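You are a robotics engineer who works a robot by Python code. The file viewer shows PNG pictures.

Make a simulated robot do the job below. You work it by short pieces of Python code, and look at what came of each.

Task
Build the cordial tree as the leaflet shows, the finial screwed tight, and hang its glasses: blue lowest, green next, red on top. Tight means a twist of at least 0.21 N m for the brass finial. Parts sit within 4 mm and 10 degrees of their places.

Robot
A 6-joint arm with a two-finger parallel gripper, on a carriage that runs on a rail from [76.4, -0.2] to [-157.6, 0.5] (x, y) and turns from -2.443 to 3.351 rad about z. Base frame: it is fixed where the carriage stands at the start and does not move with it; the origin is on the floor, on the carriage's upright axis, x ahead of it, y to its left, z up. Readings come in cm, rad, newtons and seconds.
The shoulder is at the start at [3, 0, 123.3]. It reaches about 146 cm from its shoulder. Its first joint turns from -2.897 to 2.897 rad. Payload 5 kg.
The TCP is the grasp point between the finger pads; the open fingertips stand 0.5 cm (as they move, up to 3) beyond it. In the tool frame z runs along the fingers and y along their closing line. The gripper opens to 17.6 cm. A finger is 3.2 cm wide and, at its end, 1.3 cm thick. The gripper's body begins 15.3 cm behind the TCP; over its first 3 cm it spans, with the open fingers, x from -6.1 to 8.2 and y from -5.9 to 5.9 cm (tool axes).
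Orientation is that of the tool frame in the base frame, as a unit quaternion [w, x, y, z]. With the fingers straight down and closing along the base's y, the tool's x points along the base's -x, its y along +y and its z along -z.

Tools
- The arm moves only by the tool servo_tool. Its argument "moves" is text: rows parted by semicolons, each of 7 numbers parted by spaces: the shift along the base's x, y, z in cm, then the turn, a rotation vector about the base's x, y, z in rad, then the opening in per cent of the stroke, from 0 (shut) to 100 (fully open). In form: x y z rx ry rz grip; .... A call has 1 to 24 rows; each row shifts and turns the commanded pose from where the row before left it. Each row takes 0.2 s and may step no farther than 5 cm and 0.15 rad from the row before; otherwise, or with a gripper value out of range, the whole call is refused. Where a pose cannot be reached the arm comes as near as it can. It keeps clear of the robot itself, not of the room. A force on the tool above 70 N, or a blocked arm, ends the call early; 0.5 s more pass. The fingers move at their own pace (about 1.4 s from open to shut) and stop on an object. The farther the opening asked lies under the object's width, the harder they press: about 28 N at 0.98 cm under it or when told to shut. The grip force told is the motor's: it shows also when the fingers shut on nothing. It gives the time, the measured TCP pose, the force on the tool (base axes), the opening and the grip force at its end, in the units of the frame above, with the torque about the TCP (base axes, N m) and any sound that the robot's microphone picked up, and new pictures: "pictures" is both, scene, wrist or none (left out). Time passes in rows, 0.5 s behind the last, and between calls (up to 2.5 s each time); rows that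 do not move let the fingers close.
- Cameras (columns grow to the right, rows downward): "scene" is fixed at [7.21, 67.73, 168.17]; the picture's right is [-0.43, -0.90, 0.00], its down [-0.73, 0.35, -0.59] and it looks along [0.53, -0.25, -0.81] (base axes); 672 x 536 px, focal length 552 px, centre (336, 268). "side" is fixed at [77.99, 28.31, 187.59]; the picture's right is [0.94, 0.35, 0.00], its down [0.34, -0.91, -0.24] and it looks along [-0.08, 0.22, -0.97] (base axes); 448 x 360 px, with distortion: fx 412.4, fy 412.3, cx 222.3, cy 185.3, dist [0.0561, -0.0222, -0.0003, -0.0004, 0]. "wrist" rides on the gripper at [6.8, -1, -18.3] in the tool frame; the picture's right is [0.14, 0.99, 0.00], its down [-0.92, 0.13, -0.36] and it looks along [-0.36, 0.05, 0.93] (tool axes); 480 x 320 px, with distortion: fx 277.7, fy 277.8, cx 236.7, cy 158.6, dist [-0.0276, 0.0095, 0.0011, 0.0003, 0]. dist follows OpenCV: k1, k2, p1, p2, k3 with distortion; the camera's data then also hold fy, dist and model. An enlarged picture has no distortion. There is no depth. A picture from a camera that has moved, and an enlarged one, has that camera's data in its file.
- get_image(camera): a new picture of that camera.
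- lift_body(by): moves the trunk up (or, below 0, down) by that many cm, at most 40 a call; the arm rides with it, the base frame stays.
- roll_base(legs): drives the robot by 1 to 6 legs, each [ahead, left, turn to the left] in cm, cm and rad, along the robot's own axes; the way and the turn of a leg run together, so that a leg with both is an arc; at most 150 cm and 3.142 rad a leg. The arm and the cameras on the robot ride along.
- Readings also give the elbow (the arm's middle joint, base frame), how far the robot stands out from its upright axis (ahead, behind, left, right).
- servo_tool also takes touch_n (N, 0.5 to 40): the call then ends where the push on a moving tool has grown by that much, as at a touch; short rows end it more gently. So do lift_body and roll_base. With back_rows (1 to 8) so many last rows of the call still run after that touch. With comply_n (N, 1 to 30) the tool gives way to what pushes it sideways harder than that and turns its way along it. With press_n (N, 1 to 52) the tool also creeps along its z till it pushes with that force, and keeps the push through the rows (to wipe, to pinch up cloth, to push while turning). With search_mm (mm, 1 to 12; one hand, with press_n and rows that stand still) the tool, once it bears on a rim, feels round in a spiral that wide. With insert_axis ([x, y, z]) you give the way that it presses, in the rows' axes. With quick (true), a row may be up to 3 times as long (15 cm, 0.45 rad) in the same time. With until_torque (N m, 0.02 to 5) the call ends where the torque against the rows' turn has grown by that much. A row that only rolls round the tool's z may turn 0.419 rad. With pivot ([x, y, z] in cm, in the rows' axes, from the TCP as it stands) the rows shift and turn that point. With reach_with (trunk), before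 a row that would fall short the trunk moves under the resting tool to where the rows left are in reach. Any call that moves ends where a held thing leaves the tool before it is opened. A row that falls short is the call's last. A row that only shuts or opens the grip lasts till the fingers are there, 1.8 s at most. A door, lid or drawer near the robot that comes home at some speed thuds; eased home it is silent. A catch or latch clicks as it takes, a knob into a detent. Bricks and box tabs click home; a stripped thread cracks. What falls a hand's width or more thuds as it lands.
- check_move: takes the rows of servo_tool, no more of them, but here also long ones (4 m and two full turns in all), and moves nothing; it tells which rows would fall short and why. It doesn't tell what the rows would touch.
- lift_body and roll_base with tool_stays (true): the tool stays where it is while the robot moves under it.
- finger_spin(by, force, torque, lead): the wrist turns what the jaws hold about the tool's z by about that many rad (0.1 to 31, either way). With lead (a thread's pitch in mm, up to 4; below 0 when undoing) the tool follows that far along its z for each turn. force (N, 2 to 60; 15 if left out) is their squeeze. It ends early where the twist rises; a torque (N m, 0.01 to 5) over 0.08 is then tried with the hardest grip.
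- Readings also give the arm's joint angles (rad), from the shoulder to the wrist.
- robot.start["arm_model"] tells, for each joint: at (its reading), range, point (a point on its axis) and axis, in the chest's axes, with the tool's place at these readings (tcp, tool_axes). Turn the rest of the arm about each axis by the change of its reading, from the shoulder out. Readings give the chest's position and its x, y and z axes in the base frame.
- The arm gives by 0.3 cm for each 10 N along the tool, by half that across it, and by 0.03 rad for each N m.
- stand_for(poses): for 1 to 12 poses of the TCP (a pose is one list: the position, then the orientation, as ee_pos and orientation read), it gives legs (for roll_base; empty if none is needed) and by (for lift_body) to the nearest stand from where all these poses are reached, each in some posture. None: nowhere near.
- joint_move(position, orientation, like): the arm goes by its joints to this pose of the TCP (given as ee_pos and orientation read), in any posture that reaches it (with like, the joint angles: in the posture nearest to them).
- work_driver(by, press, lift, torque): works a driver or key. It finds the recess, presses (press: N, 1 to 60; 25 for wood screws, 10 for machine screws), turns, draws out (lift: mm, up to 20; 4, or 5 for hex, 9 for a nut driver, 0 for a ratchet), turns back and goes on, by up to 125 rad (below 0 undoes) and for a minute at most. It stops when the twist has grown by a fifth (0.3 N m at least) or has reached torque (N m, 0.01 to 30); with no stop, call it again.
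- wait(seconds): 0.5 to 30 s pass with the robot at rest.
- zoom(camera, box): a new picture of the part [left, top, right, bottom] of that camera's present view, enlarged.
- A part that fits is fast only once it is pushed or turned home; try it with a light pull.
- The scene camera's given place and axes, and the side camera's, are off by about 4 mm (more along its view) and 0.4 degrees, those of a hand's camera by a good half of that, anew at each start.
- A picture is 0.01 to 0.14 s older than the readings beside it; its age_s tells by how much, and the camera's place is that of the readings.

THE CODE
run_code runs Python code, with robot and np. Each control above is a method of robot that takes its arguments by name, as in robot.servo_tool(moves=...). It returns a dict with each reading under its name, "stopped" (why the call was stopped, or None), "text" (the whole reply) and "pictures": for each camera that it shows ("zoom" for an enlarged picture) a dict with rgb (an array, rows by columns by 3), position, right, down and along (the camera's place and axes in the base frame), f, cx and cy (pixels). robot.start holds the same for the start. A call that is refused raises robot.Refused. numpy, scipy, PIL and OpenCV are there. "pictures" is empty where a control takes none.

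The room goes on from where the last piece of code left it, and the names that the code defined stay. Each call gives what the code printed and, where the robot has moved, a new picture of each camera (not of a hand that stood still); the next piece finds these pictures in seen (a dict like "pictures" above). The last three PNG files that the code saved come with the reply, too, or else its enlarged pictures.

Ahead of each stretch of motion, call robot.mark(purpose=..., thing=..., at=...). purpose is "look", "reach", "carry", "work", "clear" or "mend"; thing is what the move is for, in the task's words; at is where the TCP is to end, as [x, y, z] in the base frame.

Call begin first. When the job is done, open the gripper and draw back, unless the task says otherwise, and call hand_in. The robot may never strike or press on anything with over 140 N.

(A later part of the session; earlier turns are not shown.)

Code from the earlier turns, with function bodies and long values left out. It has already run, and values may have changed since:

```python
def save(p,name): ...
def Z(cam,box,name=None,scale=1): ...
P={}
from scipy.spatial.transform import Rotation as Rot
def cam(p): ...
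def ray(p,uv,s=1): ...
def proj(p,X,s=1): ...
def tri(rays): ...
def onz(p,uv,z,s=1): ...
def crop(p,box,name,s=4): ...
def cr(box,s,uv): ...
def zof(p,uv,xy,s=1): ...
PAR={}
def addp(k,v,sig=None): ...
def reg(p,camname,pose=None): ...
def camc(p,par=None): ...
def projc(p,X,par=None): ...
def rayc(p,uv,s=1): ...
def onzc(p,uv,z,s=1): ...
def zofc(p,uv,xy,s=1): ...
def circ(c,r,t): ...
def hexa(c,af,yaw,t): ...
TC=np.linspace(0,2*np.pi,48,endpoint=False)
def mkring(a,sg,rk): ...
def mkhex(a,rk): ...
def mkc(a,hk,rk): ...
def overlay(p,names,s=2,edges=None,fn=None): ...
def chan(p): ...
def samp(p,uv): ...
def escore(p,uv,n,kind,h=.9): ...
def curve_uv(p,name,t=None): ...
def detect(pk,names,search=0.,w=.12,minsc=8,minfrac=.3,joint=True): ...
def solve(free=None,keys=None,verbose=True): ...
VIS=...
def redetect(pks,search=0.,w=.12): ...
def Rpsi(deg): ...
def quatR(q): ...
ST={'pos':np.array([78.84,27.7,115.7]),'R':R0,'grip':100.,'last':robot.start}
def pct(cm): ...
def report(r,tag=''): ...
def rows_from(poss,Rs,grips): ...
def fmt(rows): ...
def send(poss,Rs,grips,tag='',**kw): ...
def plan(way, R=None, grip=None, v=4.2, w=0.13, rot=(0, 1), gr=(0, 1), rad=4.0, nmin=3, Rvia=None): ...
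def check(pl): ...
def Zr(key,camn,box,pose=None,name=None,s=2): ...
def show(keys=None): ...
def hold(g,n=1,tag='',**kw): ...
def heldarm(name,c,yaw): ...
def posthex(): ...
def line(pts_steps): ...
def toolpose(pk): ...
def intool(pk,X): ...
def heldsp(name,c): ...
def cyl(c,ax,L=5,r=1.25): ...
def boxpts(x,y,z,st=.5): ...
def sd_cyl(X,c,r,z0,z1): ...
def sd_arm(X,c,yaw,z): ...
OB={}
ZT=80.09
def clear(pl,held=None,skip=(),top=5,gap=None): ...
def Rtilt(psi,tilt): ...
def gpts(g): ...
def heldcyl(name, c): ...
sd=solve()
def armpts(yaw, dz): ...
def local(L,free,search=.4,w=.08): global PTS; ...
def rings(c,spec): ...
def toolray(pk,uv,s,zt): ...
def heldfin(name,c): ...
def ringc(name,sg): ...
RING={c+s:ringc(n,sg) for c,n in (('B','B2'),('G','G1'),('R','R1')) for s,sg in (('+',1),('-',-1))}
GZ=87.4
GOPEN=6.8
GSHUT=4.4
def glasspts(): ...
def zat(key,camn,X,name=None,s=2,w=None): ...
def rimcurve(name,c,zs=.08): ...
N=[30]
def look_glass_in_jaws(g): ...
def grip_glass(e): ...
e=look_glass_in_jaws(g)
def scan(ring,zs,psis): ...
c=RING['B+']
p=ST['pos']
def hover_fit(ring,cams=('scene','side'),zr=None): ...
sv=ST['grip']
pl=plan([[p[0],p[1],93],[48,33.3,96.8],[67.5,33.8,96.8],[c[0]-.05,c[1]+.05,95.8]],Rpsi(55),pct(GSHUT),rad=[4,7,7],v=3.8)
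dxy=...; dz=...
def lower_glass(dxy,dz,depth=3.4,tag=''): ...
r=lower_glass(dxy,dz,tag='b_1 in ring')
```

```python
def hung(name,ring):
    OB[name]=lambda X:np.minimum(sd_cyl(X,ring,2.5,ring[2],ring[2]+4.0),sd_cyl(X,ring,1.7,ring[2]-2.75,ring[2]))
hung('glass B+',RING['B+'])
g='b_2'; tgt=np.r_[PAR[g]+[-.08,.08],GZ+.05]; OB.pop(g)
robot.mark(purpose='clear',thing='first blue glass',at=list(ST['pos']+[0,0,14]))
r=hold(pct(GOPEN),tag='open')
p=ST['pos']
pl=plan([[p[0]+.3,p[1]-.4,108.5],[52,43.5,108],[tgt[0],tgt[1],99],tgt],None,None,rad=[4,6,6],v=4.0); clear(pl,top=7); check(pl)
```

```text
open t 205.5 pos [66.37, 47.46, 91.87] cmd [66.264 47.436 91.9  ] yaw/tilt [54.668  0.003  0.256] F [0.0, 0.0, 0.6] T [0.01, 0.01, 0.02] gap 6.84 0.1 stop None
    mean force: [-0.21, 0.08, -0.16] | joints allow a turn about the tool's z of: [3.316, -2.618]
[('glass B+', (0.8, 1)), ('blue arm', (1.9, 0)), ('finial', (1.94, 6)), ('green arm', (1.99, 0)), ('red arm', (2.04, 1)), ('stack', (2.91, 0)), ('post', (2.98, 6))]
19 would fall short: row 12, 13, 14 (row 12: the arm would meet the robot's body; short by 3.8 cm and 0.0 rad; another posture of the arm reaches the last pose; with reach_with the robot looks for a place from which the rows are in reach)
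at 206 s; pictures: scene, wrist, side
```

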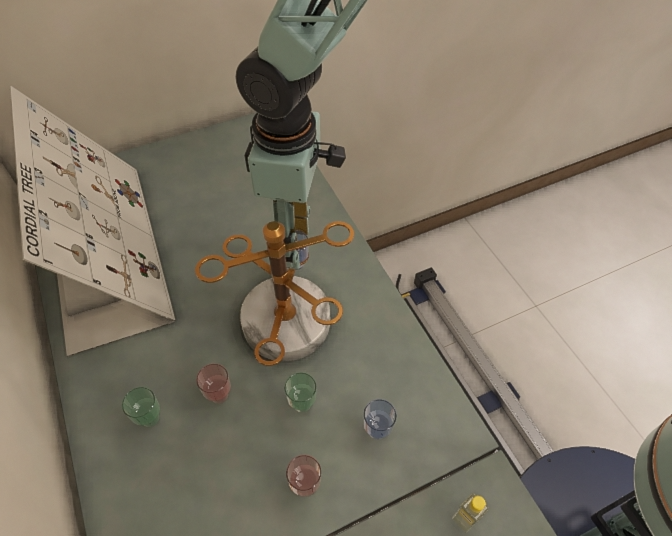

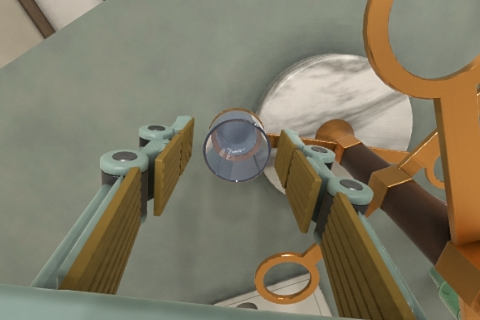

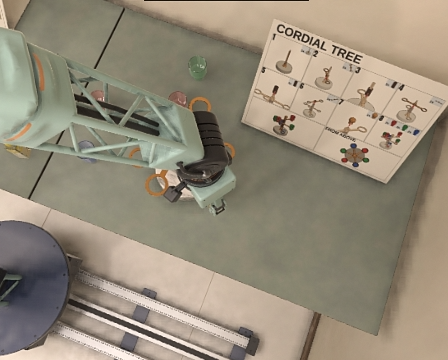

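```python
print(np.array(pl[0])[9:16])
for ps in (55,30,10,-35):
    for mid,zz in (([52,43.5,108],99),([52,44.2,106.8],93)):
        pl=plan([[p[0]+.3,p[1]-.4,108],mid,[tgt[0],tgt[1],zz],tgt],Rpsi(ps),None,rad=[4,5,5],v=4.0,rot=(.3,.85)); print(ps,zz,end=' '); clear(pl,top=4); check(pl)
```

```text
[[ 49.283  44.283 106.574]
 [ 45.793  44.914 105.087]
 [ 42.38   45.691 103.485]
 [ 38.967  46.469 101.884]
 [ 35.737  47.204  99.953]
 [ 33.525  47.708  96.89 ]
 [ 32.827  47.867  93.132]]
55 99 [('glass B+', (0.8, 1)), ('finial', (1.77, 6)), ('blue arm', (1.89, 0)), ('green arm', (1.99, 0))]
19 would fall short: row 12, 13, 14 (row 12: the arm would meet the robot's body; short by 3.9 cm and 0.0 rad; another posture of the arm reaches the last pose; with reach_with the robot looks for a place from which the rows are in reach)
55 93 [('glass B+', (0.8, 1)), ('red arm', (0.92, 9)), ('finial', (1.35, 6)), ('blue arm', (1.89, 0))]
18 every row is in reach
30 99 [('glass B+', (0.8, 1)), ('finial', (1.76, 6)), ('blue arm', (1.89, 0)), ('green arm', (1.99, 0))]
19 would fall short: row 12, 13, 14 (row 12: the arm would meet the robot's body; short by 3.9 cm and 0.052 rad; another posture of the arm reaches the last pose; with reach_with the robot looks for a place from which the rows are in reach)
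30 93 [('glass B+', (0.8, 1)), ('red arm', (1.16, 9)), ('finial', (1.33, 6)), ('blue arm', (1.89, 0))]
18 every row is in reach
10 99 [('glass B+', (0.8, 1)), ('finial', (1.75, 6)), ('blue arm', (1.89, 0)), ('green arm', (1.99, 0))]
19 would fall short: row 12, 13, 14 (row 12: the arm would meet the robot's body; short by 3.8 cm and 0.105 rad; another posture of the arm reaches the last pose; with reach_with the robot looks for a place from which the rows are in reach)
10 93 [('glass B+', (0.8, 1)), ('red arm', (1.18, 9)), ('finial', (1.32, 6)), ('blue arm', (1.89, 0))]
18 every row is in reach
-35 99 [('glass B+', (0.78, 2)), ('blue arm', (1.76, 0)), ('finial', (1.81, 10)), ('green arm', (1.99, 0))]
31 would fall short: row 18, 19, 20, 21, 22, 23 (row 18: the arm would meet the robot's body; short by 1.5 cm and 0.087 rad; another posture of the arm reaches the last pose; with reach_with the robot looks for a place from which the rows are in reach)
-35 93 [('glass B+', (0.79, 2)), ('finial', (1.27, 11)), ('blue arm', (1.75, 0)), ('red arm', (1.76, 15))]
31 every row is in reach
at 206 s; pictures: scene, wrist, side
```

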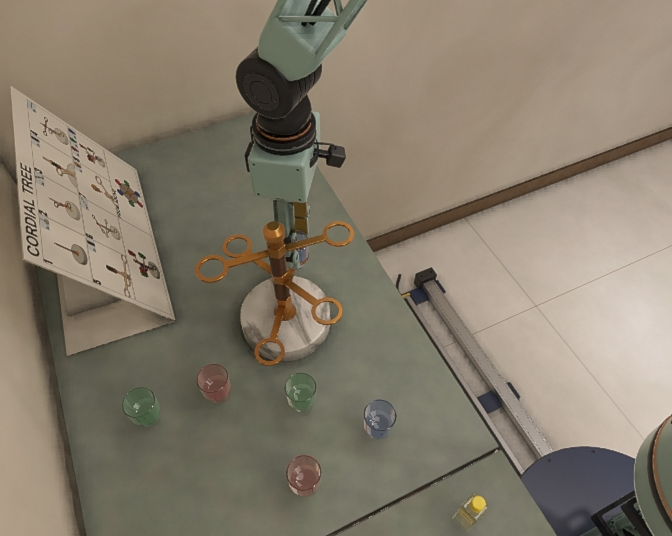

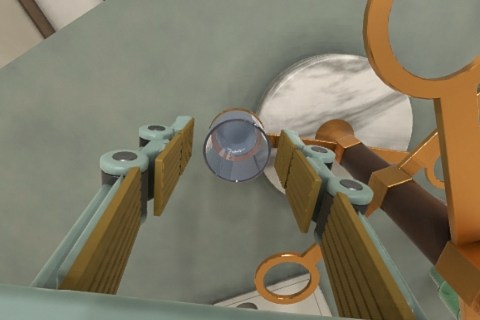

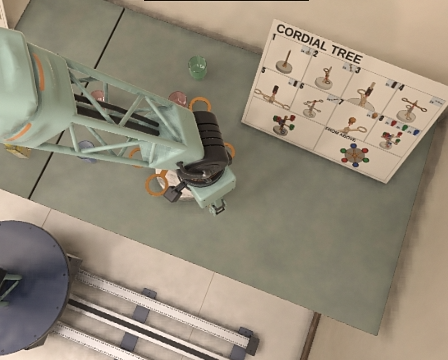

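```python
def gl_ob(g):
    v=PAR[g].copy(); return lambda X:sd_cyl(X,v,2.5,ZT,ZT+6.72)
OB['b_2']=gl_ob('b_2')
pl=plan([[p[0]+.3,p[1]-.4,108],[50,43.3,107.8],[tgt[0]+4,tgt[1]-.8,95.5],[tgt[0],tgt[1],93],tgt],None,None,rad=[4,4,3,2.5],v=4.0); clear(pl,top=7)
rows=rows_from(*pl); txt=robot.check_move(moves=fmt(rows))['text']; print(len(rows),txt); print(np.array(pl[0])[8:])
```

```text
[('glass B+', (0.8, 1)), ('b_2', (0.8, 17)), ('finial', (1.77, 6)), ('blue arm', (1.9, 0)), ('green arm', (1.99, 0)), ('red arm', (2.04, 1)), ('post', (2.78, 6))]
18 every row is in reach
[[ 51.705  43.811 107.593]
 [ 48.142  43.891 105.958]
 [ 45.252  44.658 103.368]
 [ 42.419  45.468 100.723]
 [ 39.586  46.278  98.079]
 [ 36.659  47.063  95.533]
 [ 33.604  47.712  93.133]
 [ 32.823  47.868  90.03 ]
 [ 32.823  47.868  88.08 ]
 [ 32.823  47.868  87.45 ]]
at 206 s; pictures: scene, wrist, side
```

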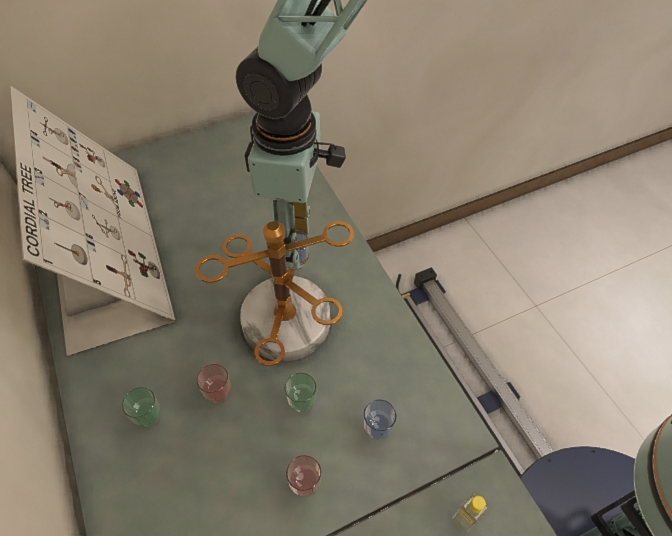

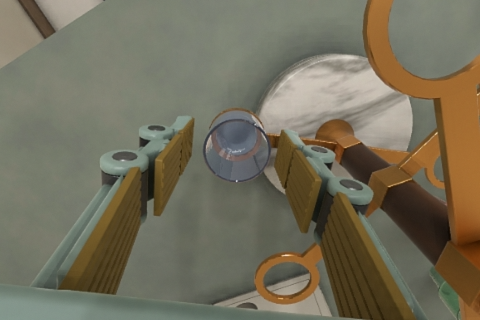

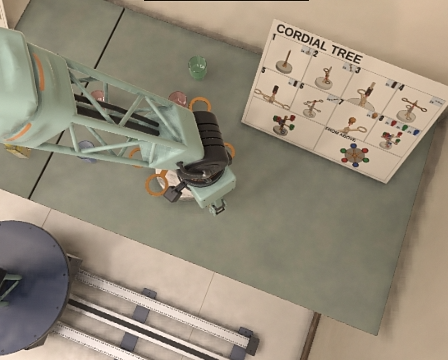

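```python
def plan(way,R=None,grip=None,v=4.2,w=.14,rot=(0,1),gr=(0,1),rad=4.,nmin=3,up=3.,dn=3.):
    pts=[ST['pos']]+[np.array(x,float) for x in way]; path=[pts[0]]
    for i in range(1,len(pts)-1):
        a,b,c=pts[i-1],pts[i],pts[i+1]; rr=rad[i-1] if np.ndim(rad) else rad
        la=np.linalg.norm(a-b); lc=np.linalg.norm(c-b)
        ra=min(rr,la*(.5 if i>1 else .95)); rc=min(rr,lc*(.5 if i<len(pts)-2 else .95))
        A=b+(a-b)/la*ra; C=b+(c-b)/lc*rc
        for t in np.linspace(0,1,15): path.append((1-t)**2*A+2*t*(1-t)*b+t*t*C)
    path.append(pts[-1]); path=np.array(path); s=np.r_[0,np.cumsum(np.linalg.norm(np.diff(path,axis=0),axis=1)+1e-9)]
    R=ST['R'] if R is None else R; grip=ST['grip'] if grip is None else grip
    rv=(R*ST['R'].inv()).as_rotvec()
    for n in range(nmin,100):
        t=np.linspace(0,1,400); sp=np.minimum(1,np.minimum(t/(up/n),(1-t)/(dn/n))); u=np.cumsum(sp); u=(u-u[0])/(u[-1]-u[0])
        u=np.interp(np.arange(1,n+1)/n,t,u)
        poss=np.stack([np.interp(u*s[-1],s,path[:,k]) for k in range(3)],1)
        fr=np.clip((u-rot[0])/(rot[1]-rot[0]),0,1); fr=.7*fr+.3*(3*fr**2-2*fr**3)
        if np.max(np.diff(np.r_[0,u]))*s[-1]<=v and np.max(np.diff(np.r_[0,fr]))*np.linalg.norm(rv)<=w: break
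    Rs=[Rot.from_rotvec(rv*f)*ST['R'] for f in fr]
    fg=np.clip((u-gr[0])/(gr[1]-gr[0]),0,1); grips=[ST['grip']+(grip-ST['grip'])*f for f in fg]
    return poss,Rs,grips
def ok(pl):
    txt=robot.check_move(moves=fmt(rows_from(*pl)[:24]))['text']; print(len(pl[0]),txt); return 'every row' in txt
pl=plan([[p[0]+.3,p[1]-.4,108],[50,43.3,107.8],[tgt[0]+4,tgt[1]-.8,96],[tgt[0],tgt[1],93.5],tgt],None,None,rad=[4,4,3,2.5],v=4.0,dn=6); clear(pl,top=5)
if ok(pl):
    robot.mark(purpose='reach',thing='second blue glass',at=list(tgt))
    r=send(*pl,tag='at b_2'); print(r['joint angles'])
    e=look_glass_in_jaws('b_2'); zat('tmp','scene',RING['B+']+[0,0,2],'b.png')
```

```text
[('glass B+', (0.8, 1)), ('b_2', (0.8, 19)), ('finial', (1.7, 6)), ('blue arm', (1.9, 0)), ('green arm', (1.99, 0))]
20 every row is in reach
at b_2 t 209.9 pos [32.99, 47.84, 87.37] cmd [32.823 47.868 87.45 ] yaw/tilt [54.668  0.003  0.256] F [0.5, 0.4, 0.0] T [0.01, 0.03, 0.0] gap 6.84 0.0 stop None
    joints allow a turn about the tool's z of: [2.967, -3.142]
[-1.012, 0.759, 0.0, 2.3, 0.01, 0.079, 0.047]
w33_c rimw33 [-0.03 -0.03]; rms 0.7415575918486813 50
rms 0.7199182599298939 49
glass in tool [-0.049 -0.042  0.694]
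at 210 s; pictures: scene, wrist, side, a.png, b.png
```

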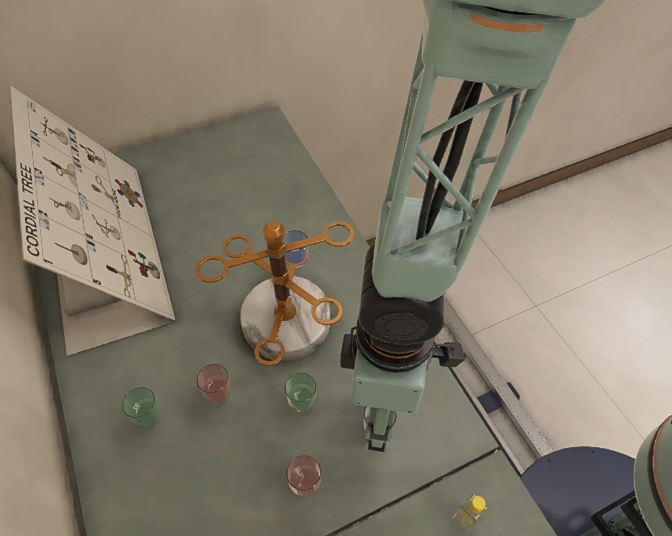

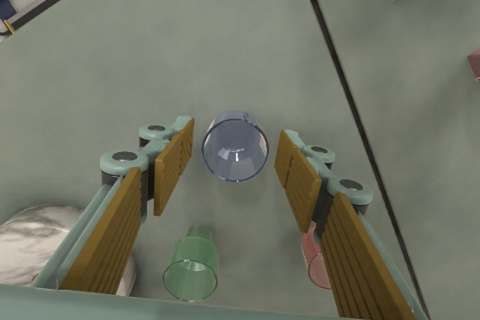

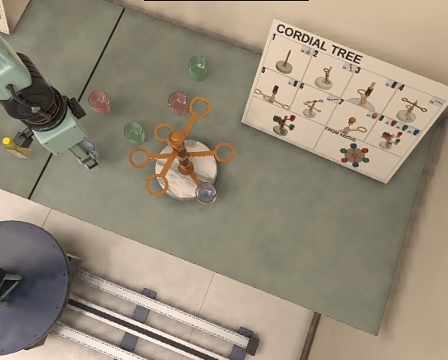

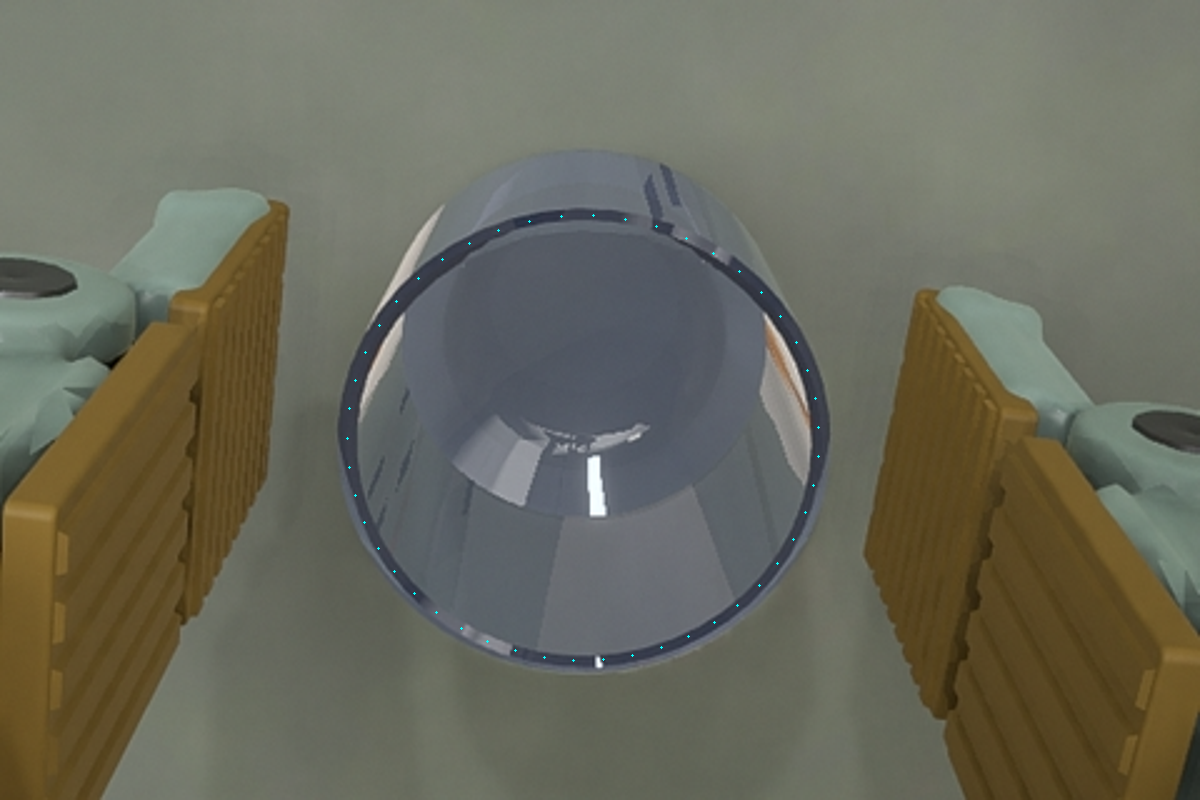

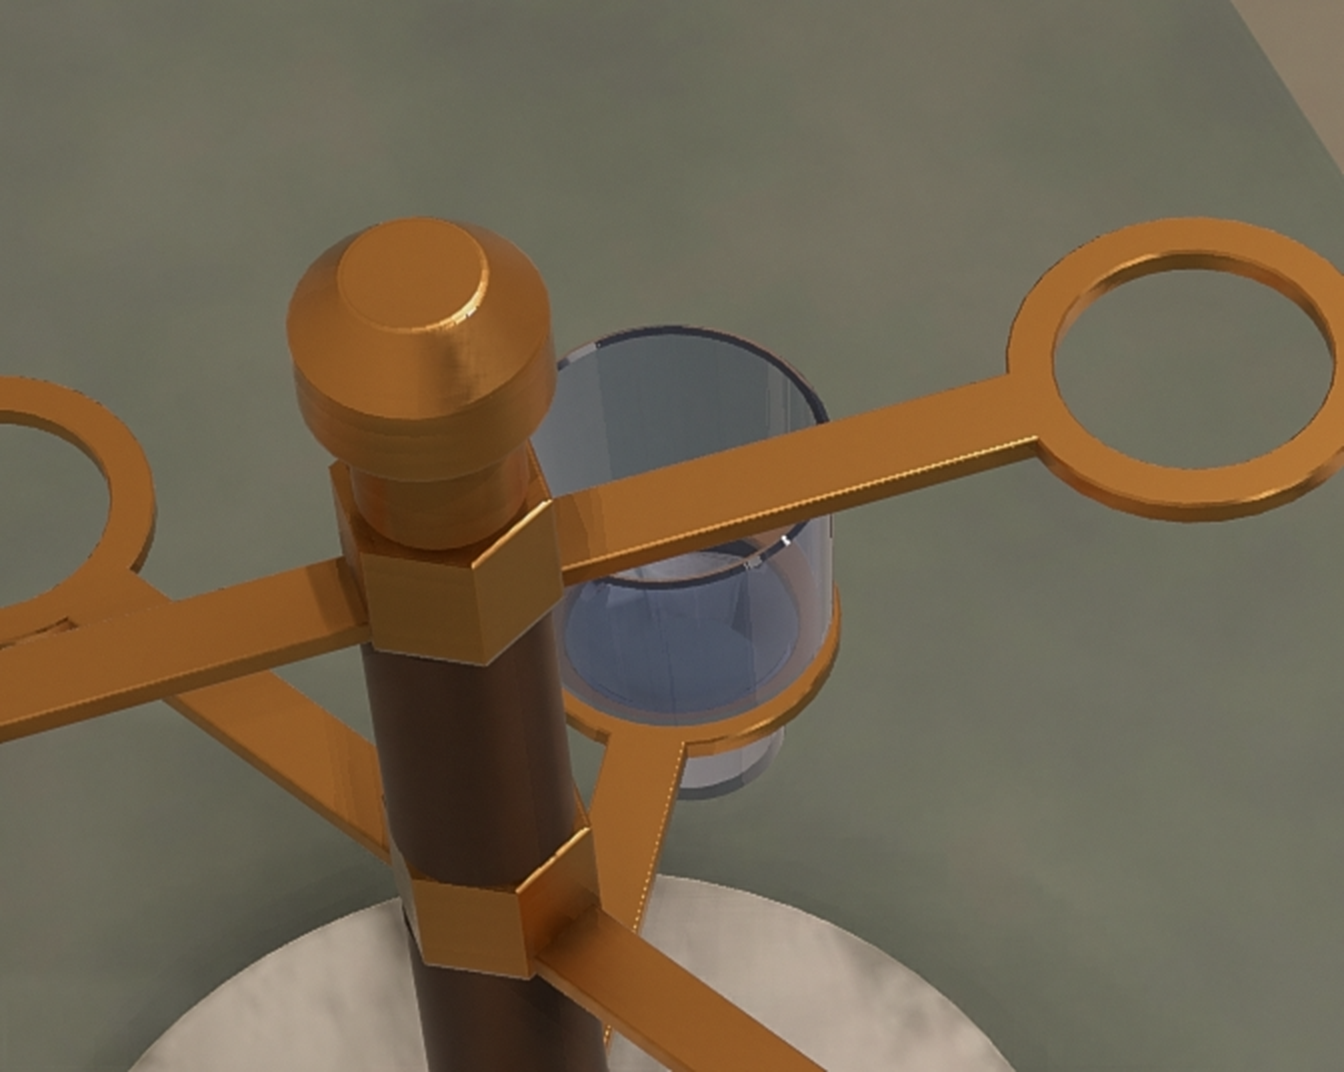

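```python
OB.pop('b_2')
c=RING['B-']; p=ST['pos']
sv=ST['grip']; ST['grip']=pct(GSHUT)
pl=plan([[p[0],p[1],91],[37.5,53,97.2],[45,59.5,97.2],[c[0]-.05,c[1]+.03,95.9]],None,pct(GSHUT),rad=[3,4,4],v=3.6,dn=4); clear(pl,glasspts(),gap=5,top=7); good=ok(pl)
ST['grip']=sv
if good:
    r=grip_glass(e)
    if 4.6<r['finger_gap']<5.2:
        robot.mark(purpose='carry',thing='second blue glass',at=[c[0],c[1],92.0])
        r=send(*pl,tag='b_2 over ring')
        dxy,dz=hover_fit(c); print(dxy,dz)
```

```text
[('table', (0.35, 0)), ('blue arm', (1.19, 10)), ('g_mid', (2.67, 7)), ('red arm', (2.71, 10)), ('finial', (3.42, 10)), ('green arm', (3.54, 10)), ('stack', (3.72, 10))]
11 every row is in reach
grip glass t 210.7 pos [32.98, 47.84, 87.37] cmd [32.823 47.868 87.45 ] yaw/tilt [54.514 -0.049  0.154] F [0.8, -0.2, -0.1] T [-0.04, -0.02, 0.02] gap 4.86 10.8 stop None
    mean force: [-0.05, -0.01, 0.25] | joints allow a turn about the tool's z of: [2.967, -3.142]
b_2 over ring t 213.4 pos [49.99, 59.01, 95.9] cmd [49.829 59.051 95.9  ] yaw/tilt [54.668 -0.154 -0.049] F [-0.3, -0.1, -0.8] T [-0.02, -0.02, 0.03] gap 4.86 11.1 stop None
    joints allow a turn about the tool's z of: [2.967, -2.967]
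w34_c rimw34 [-0.032 -0.004]; w34scene rimw34 [0.025 0.081]; w34side rimw34 [-0.021  0.066]; rms 0.854854491024915 110
rms 0.8500355556472811 109
rim [49.948 58.991 95.211] [0.015 0.012 0.026] ring [49.879 59.021 87.44 ] in tool [-0.044 -0.019  0.678] [-0.068 -0.044  0.004]
[-0.069  0.03 ] 1.06096915081433
at 213 s; pictures: scene, wrist, side, a.png, b.png, c.png
```

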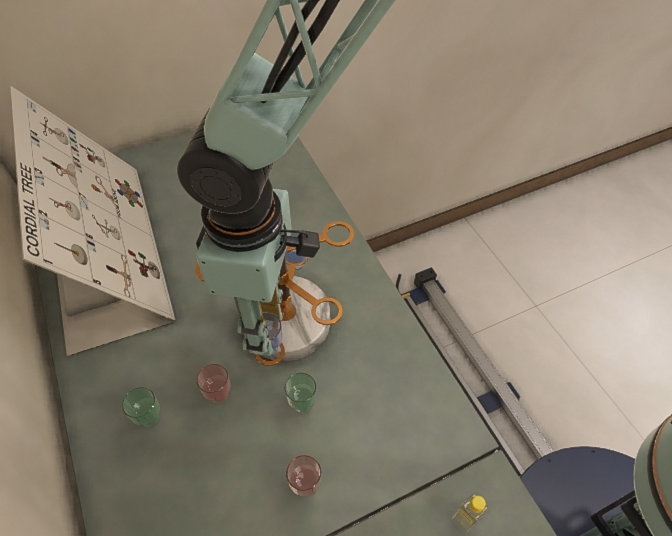

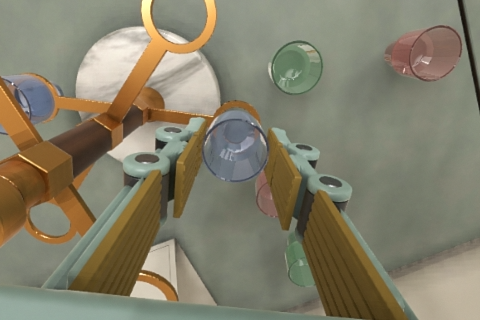

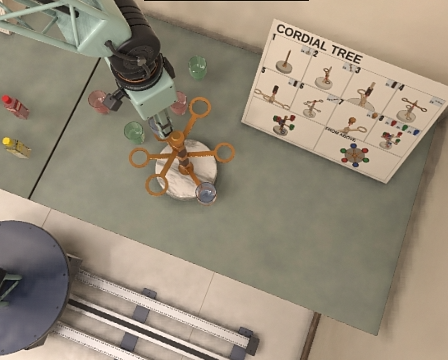

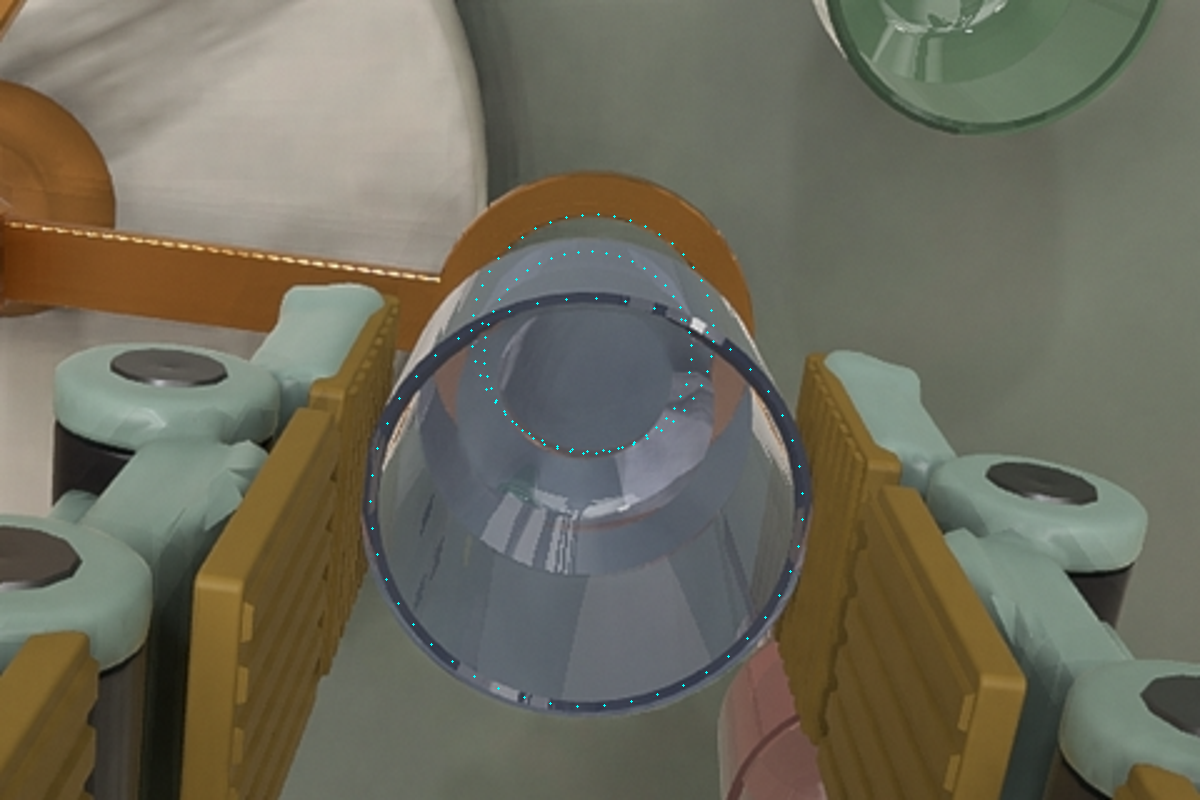

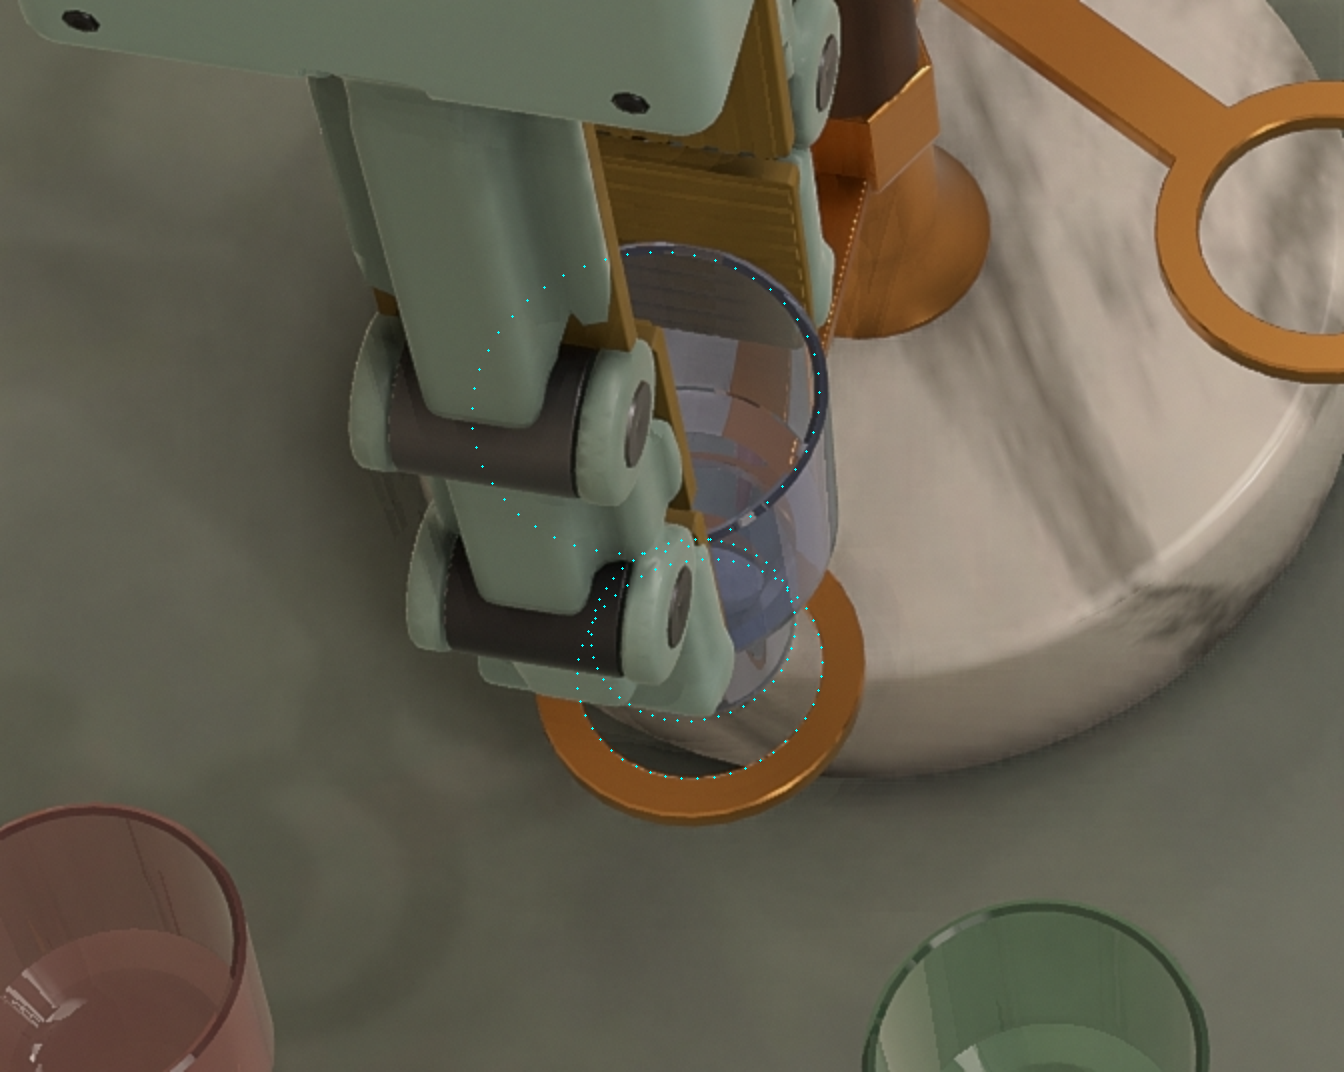

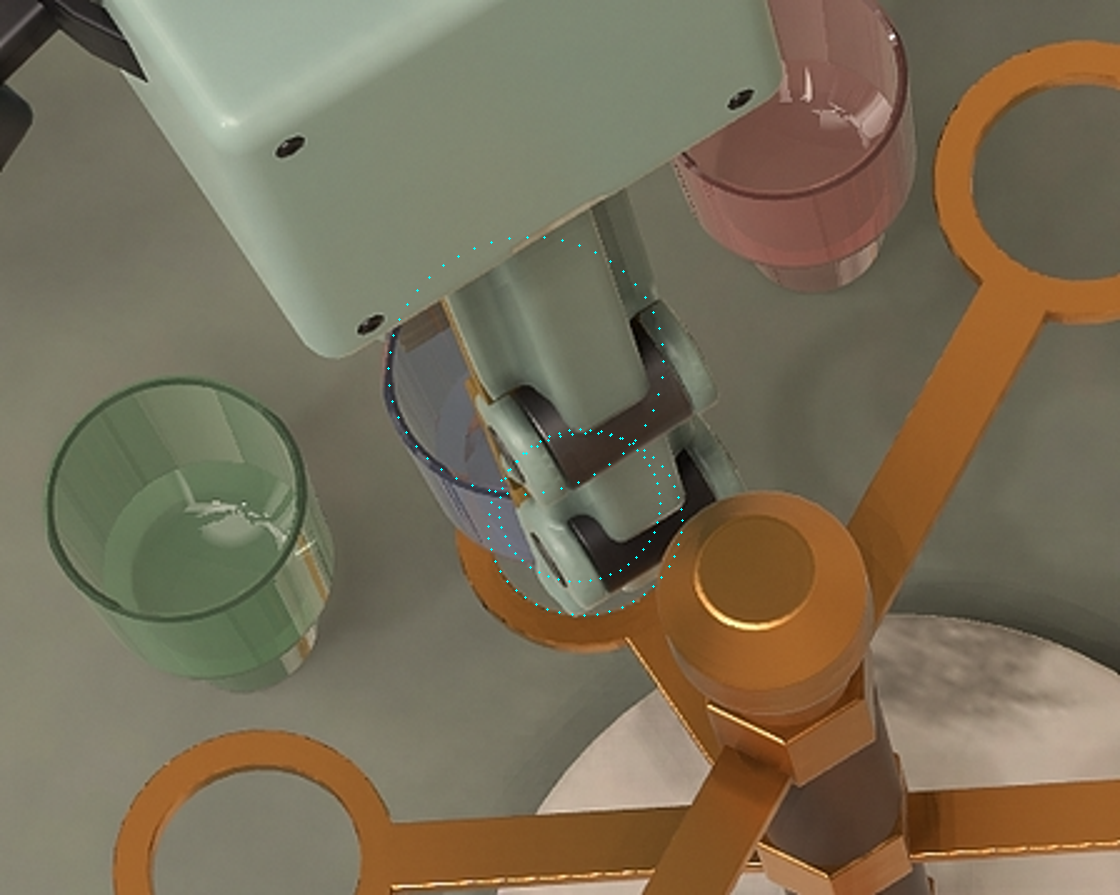

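```python
r=lower_glass(dxy,dz,tag='b_2 in ring')
hung('glass B-',RING['B-'])
sv=OB.pop('g_mid'); print('g_mid'); scan(PAR['g_mid'],[87.4,90,93,96,99],[0,15,25,35,45,55]); OB['g_mid']=sv
print('G-'); scan(RING['G-'],[99,103],[0,15,25,35,45,55])
print('G+'); scan(RING['G+'],[99,103],[0,15,25,35,45,55])
```

```text
b_2 in ring t 216.9 pos [49.82, 59.1, 91.93] cmd [49.82 59.1  91.93] yaw/tilt [54.668 -0.309 -0.098] F [0.4, 0.5, -0.8] T [0.03, -0.01, -0.02] gap 4.86 10.7 stop stopped in row 15: the force on the tool changed by as much as was asked; the commanded pose now lies on the row's line, as far along as the tool got
    joints allow a turn about the tool's z of: [2.967, -2.967] | stopped in row 15: the force on the tool changed by as much as was asked; the commanded pose now lies on the row's line, as far along as the tool got
foot below ring top 2.909030849185669
g_mid
0 [('green arm', 2.5), ('glass B-', 3.1), ('blue arm', 3.2)]
15 [('green arm', 1.7), ('glass B-', 4.1), ('blue arm', 4.2)]
25 [('green arm', 1.7), ('glass B-', 3.5), ('blue arm', 3.6)]
35 [('green arm', 2.0), ('glass B-', 2.9), ('blue arm', 3.0)]
45 [('green arm', 2.0), ('glass B-', 2.3), ('blue arm', 2.4)]
55 [('glass B-', 1.5), ('green arm', 1.7), ('blue arm', 1.7)]
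G-
0 [('green arm', 1.9), ('red arm', 3.6), ('finial', 5.4)]
15 [('green arm', 1.9), ('red arm', 2.2), ('glass B-', 5.3)]
25 [('red arm', 1.6), ('green arm', 1.9), ('glass B-', 5.4)]
35 [('red arm', 1.3), ('green arm', 1.9), ('glass B-', 5.7)]
45 [('red arm', 1.6), ('green arm', 1.9), ('finial', 5.7)]
55 [('red arm', 1.7), ('green arm', 1.9), ('finial', 4.9)]
G+
0 [('green arm', 1.9), ('red arm', 3.6), ('glass B+', 5.4)]
15 [('green arm', 1.9), ('red arm', 2.3), ('glass B+', 5.3)]
25 [('red arm', 1.7), ('green arm', 1.9), ('glass B+', 5.4)]
35 [('red arm', 1.4), ('green arm', 1.9), ('glass B+', 5.6)]
45 [('red arm', 1.7), ('green arm', 1.9), ('finial', 5.7)]
55 [('red arm', 1.8), ('green arm', 1.9), ('finial', 4.9)]
at 217 s; pictures: scene, wrist, side
```

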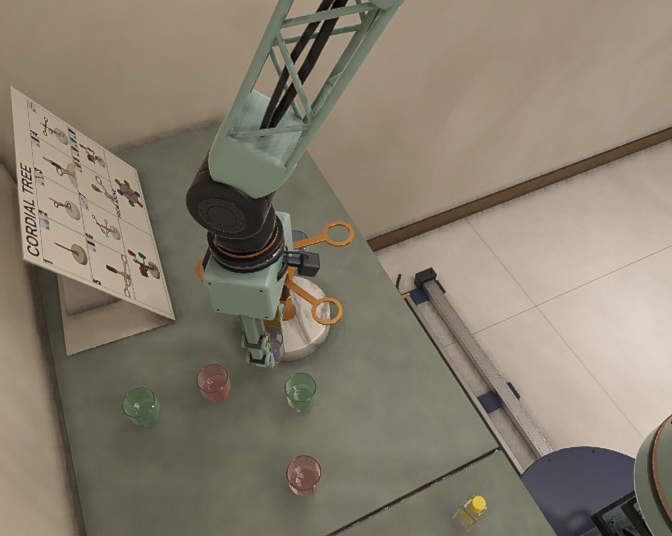

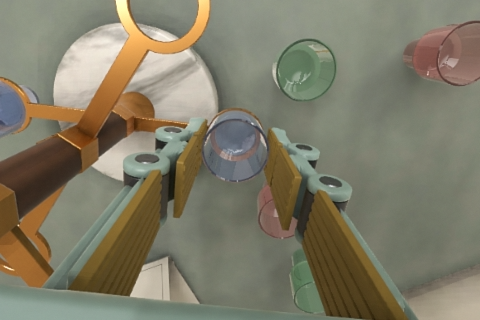

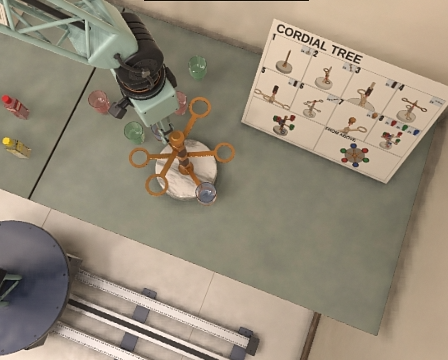

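```python
g='g_mid'; tgt=np.r_[PAR[g]+[-.08,.0],GZ+.05]
robot.mark(purpose='clear',thing='second blue glass',at=list(ST['pos']+[0,0,5]))
r=hold(pct(GOPEN),tag='open')
p=ST['pos']
pl=plan([[p[0],p[1],98.3],[tgt[0],tgt[1],98.3],tgt],Rpsi(38),None,rad=[3,3.5],v=3.2,dn=4,rot=(.3,.7)); clear(pl,top=6)
if ok(pl):
    robot.mark(purpose='reach',thing='first green glass',at=list(tgt))
    r=send(*pl,tag='at g_mid')
    e=look_glass_in_jaws(g); zat('tmp','side',RING['B-']+[0,0,2],'b.png',2.5)
```

```text
open t 217.7 pos [49.82, 59.1, 91.93] cmd [49.759 59.081 91.93 ] yaw/tilt [54.668 -0.309 -0.098] F [-0.3, -0.1, 0.0] T [-0.01, -0.01, -0.03] gap 6.83 0.0 stop None
    mean force: [-0.3, -0.17, -0.02] | joints allow a turn about the tool's z of: [2.967, -2.967]
[('glass B-', (0.77, 0)), ('g_mid', (0.84, 10)), ('blue arm', (1.85, 0)), ('green arm', (1.95, 10)), ('red arm', (2.01, 1)), ('finial', (2.55, 0))]
11 every row is in reach
at g_mid t 220.3 pos [42.23, 56.94, 87.43] cmd [42.195 56.922 87.45 ] yaw/tilt [37.812 -0.108  0.037] F [0.0, 0.2, 0.5] T [-0.03, -0.02, 0.0] gap 6.81 0.1 stop None
    joints allow a turn about the tool's z of: [2.618, -3.316]
w35_c rimw35 [0.12 0.03]; rms 0.7492575755792303 46
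rms 0.6965434168229396 44
glass in tool [-0.034  0.044  0.752]
at 220 s; pictures: scene, wrist, side, a.png, b.png
```

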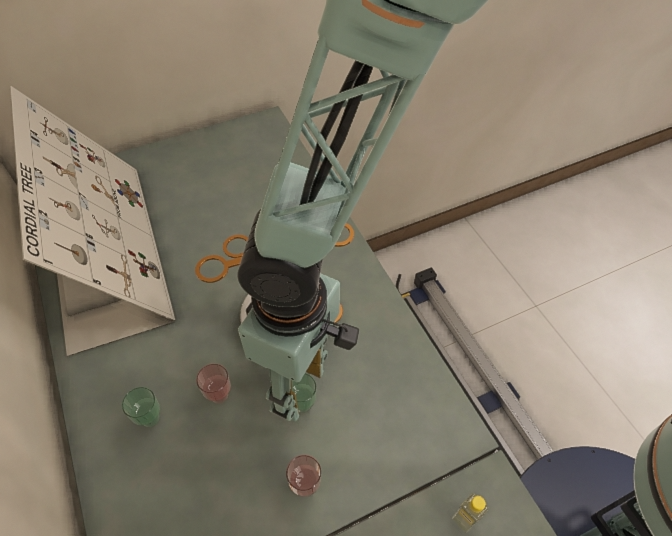

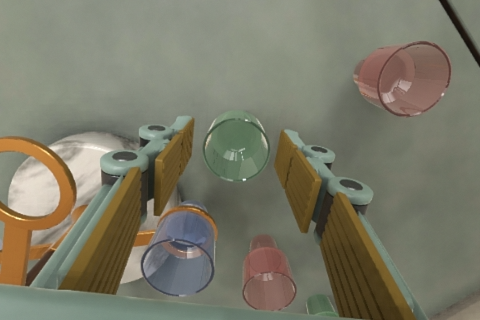

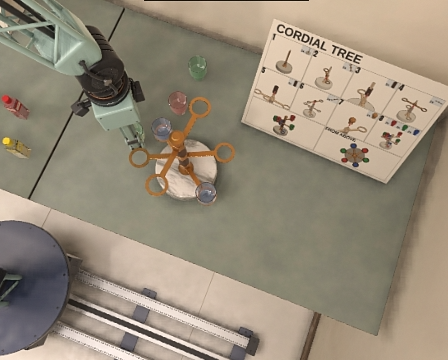

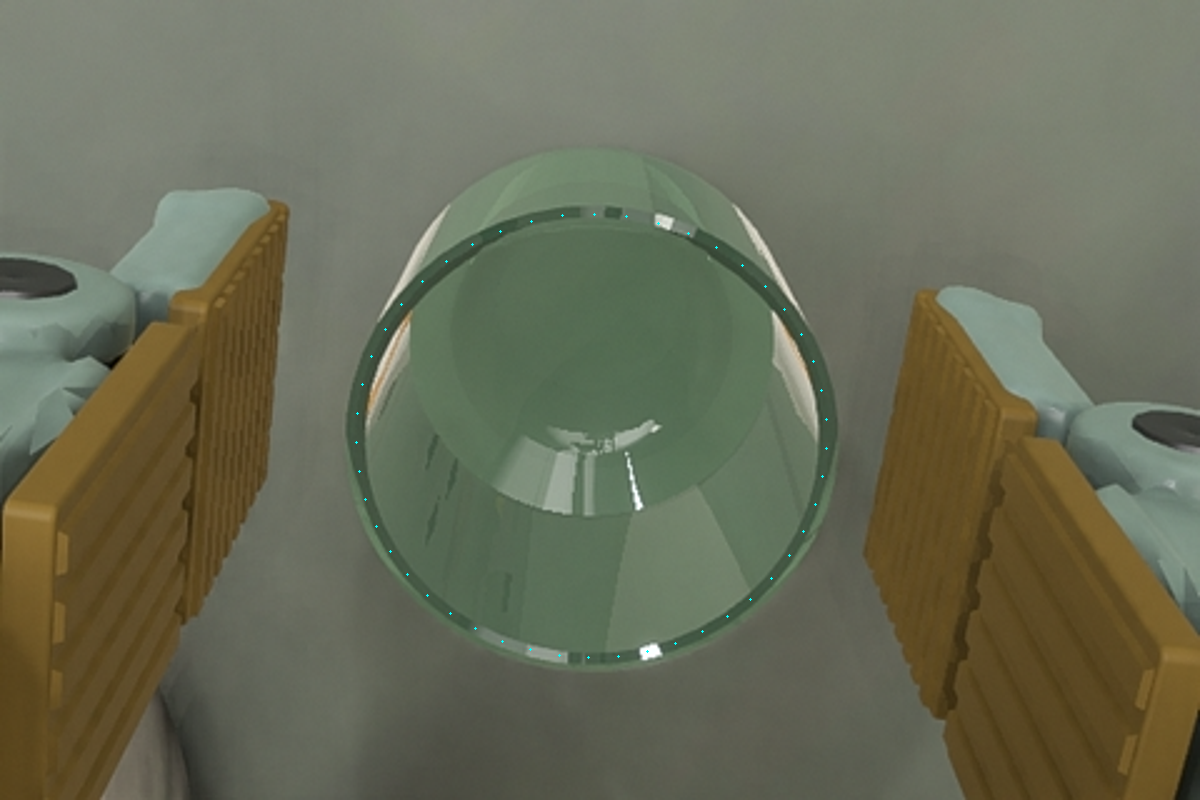

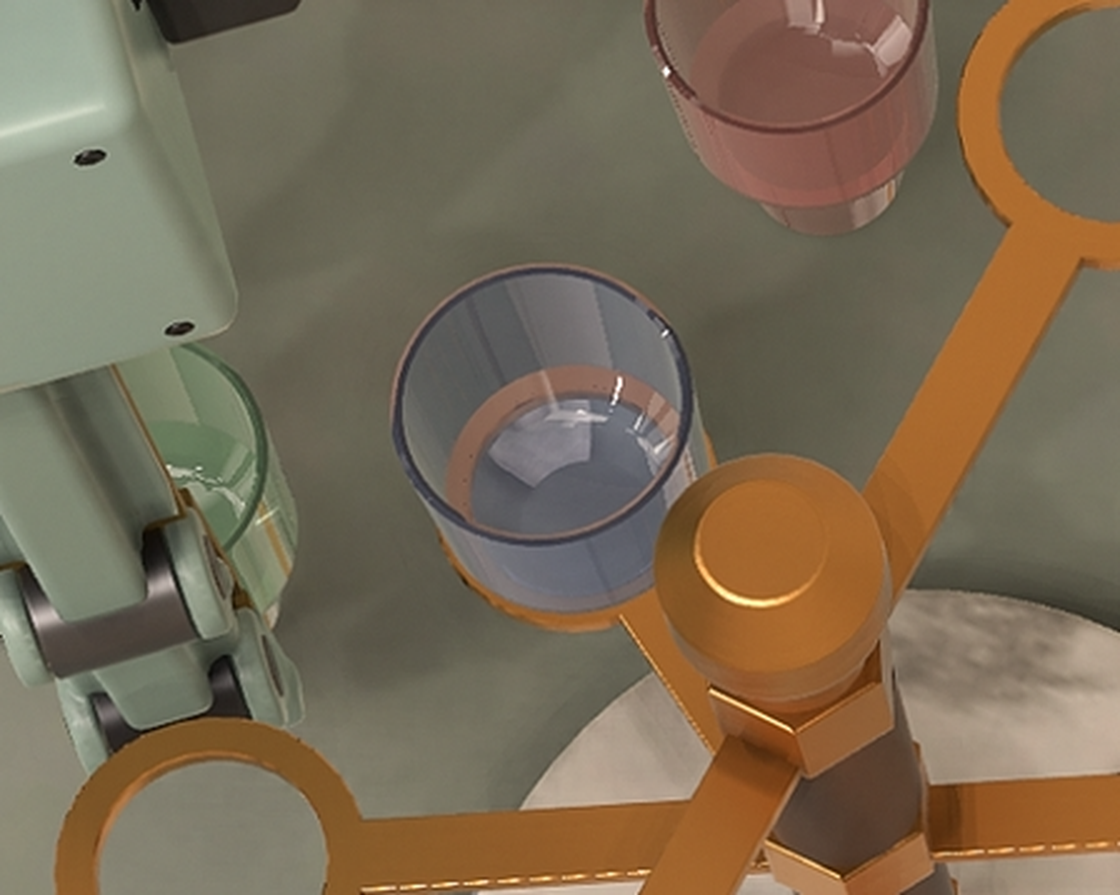

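```python
OB.pop('g_mid')
def carry_glass(way,psi,ring,thing,rad,rot=(.35,.95),cams=('scene','side')):
    sv=ST['grip']; ST['grip']=pct(GSHUT)
    pl=plan(way+[[ring[0]-.08,ring[1]+.03,ring[2]+8.45]],Rpsi(psi),pct(GSHUT),rad=rad,v=3.8,dn=4,rot=rot); clear(pl,glasspts(),gap=5,top=7); good=ok(pl)
    ST['grip']=sv
    return pl if good else None
def do_carry(pl,e,ring,thing):
    r=grip_glass(e)
    if 4.6<r['finger_gap']<5.2:
        robot.mark(purpose='carry',thing=thing,at=[ring[0],ring[1],ring[2]+4.55])
        r=send(*pl,tag=thing+' over ring')
        if not r['stopped']:
            out=hover_fit(ring); print(out); return out
c=RING['G-']; p=ST['pos']
pl=carry_glass([[p[0],p[1],104.2]],5,c,'first green glass',[5])
if pl: dxy,dz=do_carry(pl,e,c,'first green glass')
```

```text
[('table', (0.3, 0)), ('green arm', (1.17, 11)), ('glass B-', (2.75, 2)), ('blue arm', (2.97, 0)), ('red arm', (4.02, 11)), ('marble', (4.3, 0)), ('r_2', (5.45, 0))]
12 every row is in reach
grip glass t 221.0 pos [42.23, 56.93, 87.45] cmd [42.195 56.922 87.45 ] yaw/tilt [37.812 -0.108  0.037] F [-0.6, 0.0, 0.1] T [0.0, -0.02, 0.01] gap 4.85 9.8 stop None
    mean force: [-0.16, 0.03, -0.29] | joints allow a turn about the tool's z of: [2.618, -3.316]
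first green glass over ring t 223.8 pos [48.92, 49.13, 102.95] cmd [ 48.867  49.113 102.855] yaw/tilt [ 4.7    0.229 -0.009] F [-0.4, -0.1, -0.5] T [0.02, 0.02, -0.01] gap 4.85 10.2 stop None
    joints allow a turn about the tool's z of: [2.269, -3.665]
w36_c rimw36 [-0.087 -0.115]; w36scene rimw36 [0.081 0.054]; w36side rimw36 [-0.025  0.212]; rms 0.846652061566665 131
rms 0.8055815358167343 129
rim [ 48.909  48.986 102.233] [0.011 0.011 0.017] ring [48.947 49.083 94.405] in tool [-0.02  -0.025  0.679] [-0.004 -0.028  0.019]
(array([0.039, 0.097]), np.float64(1.117782659198241))
at 224 s; pictures: scene, wrist, side, a.png, b.png, c.png
```

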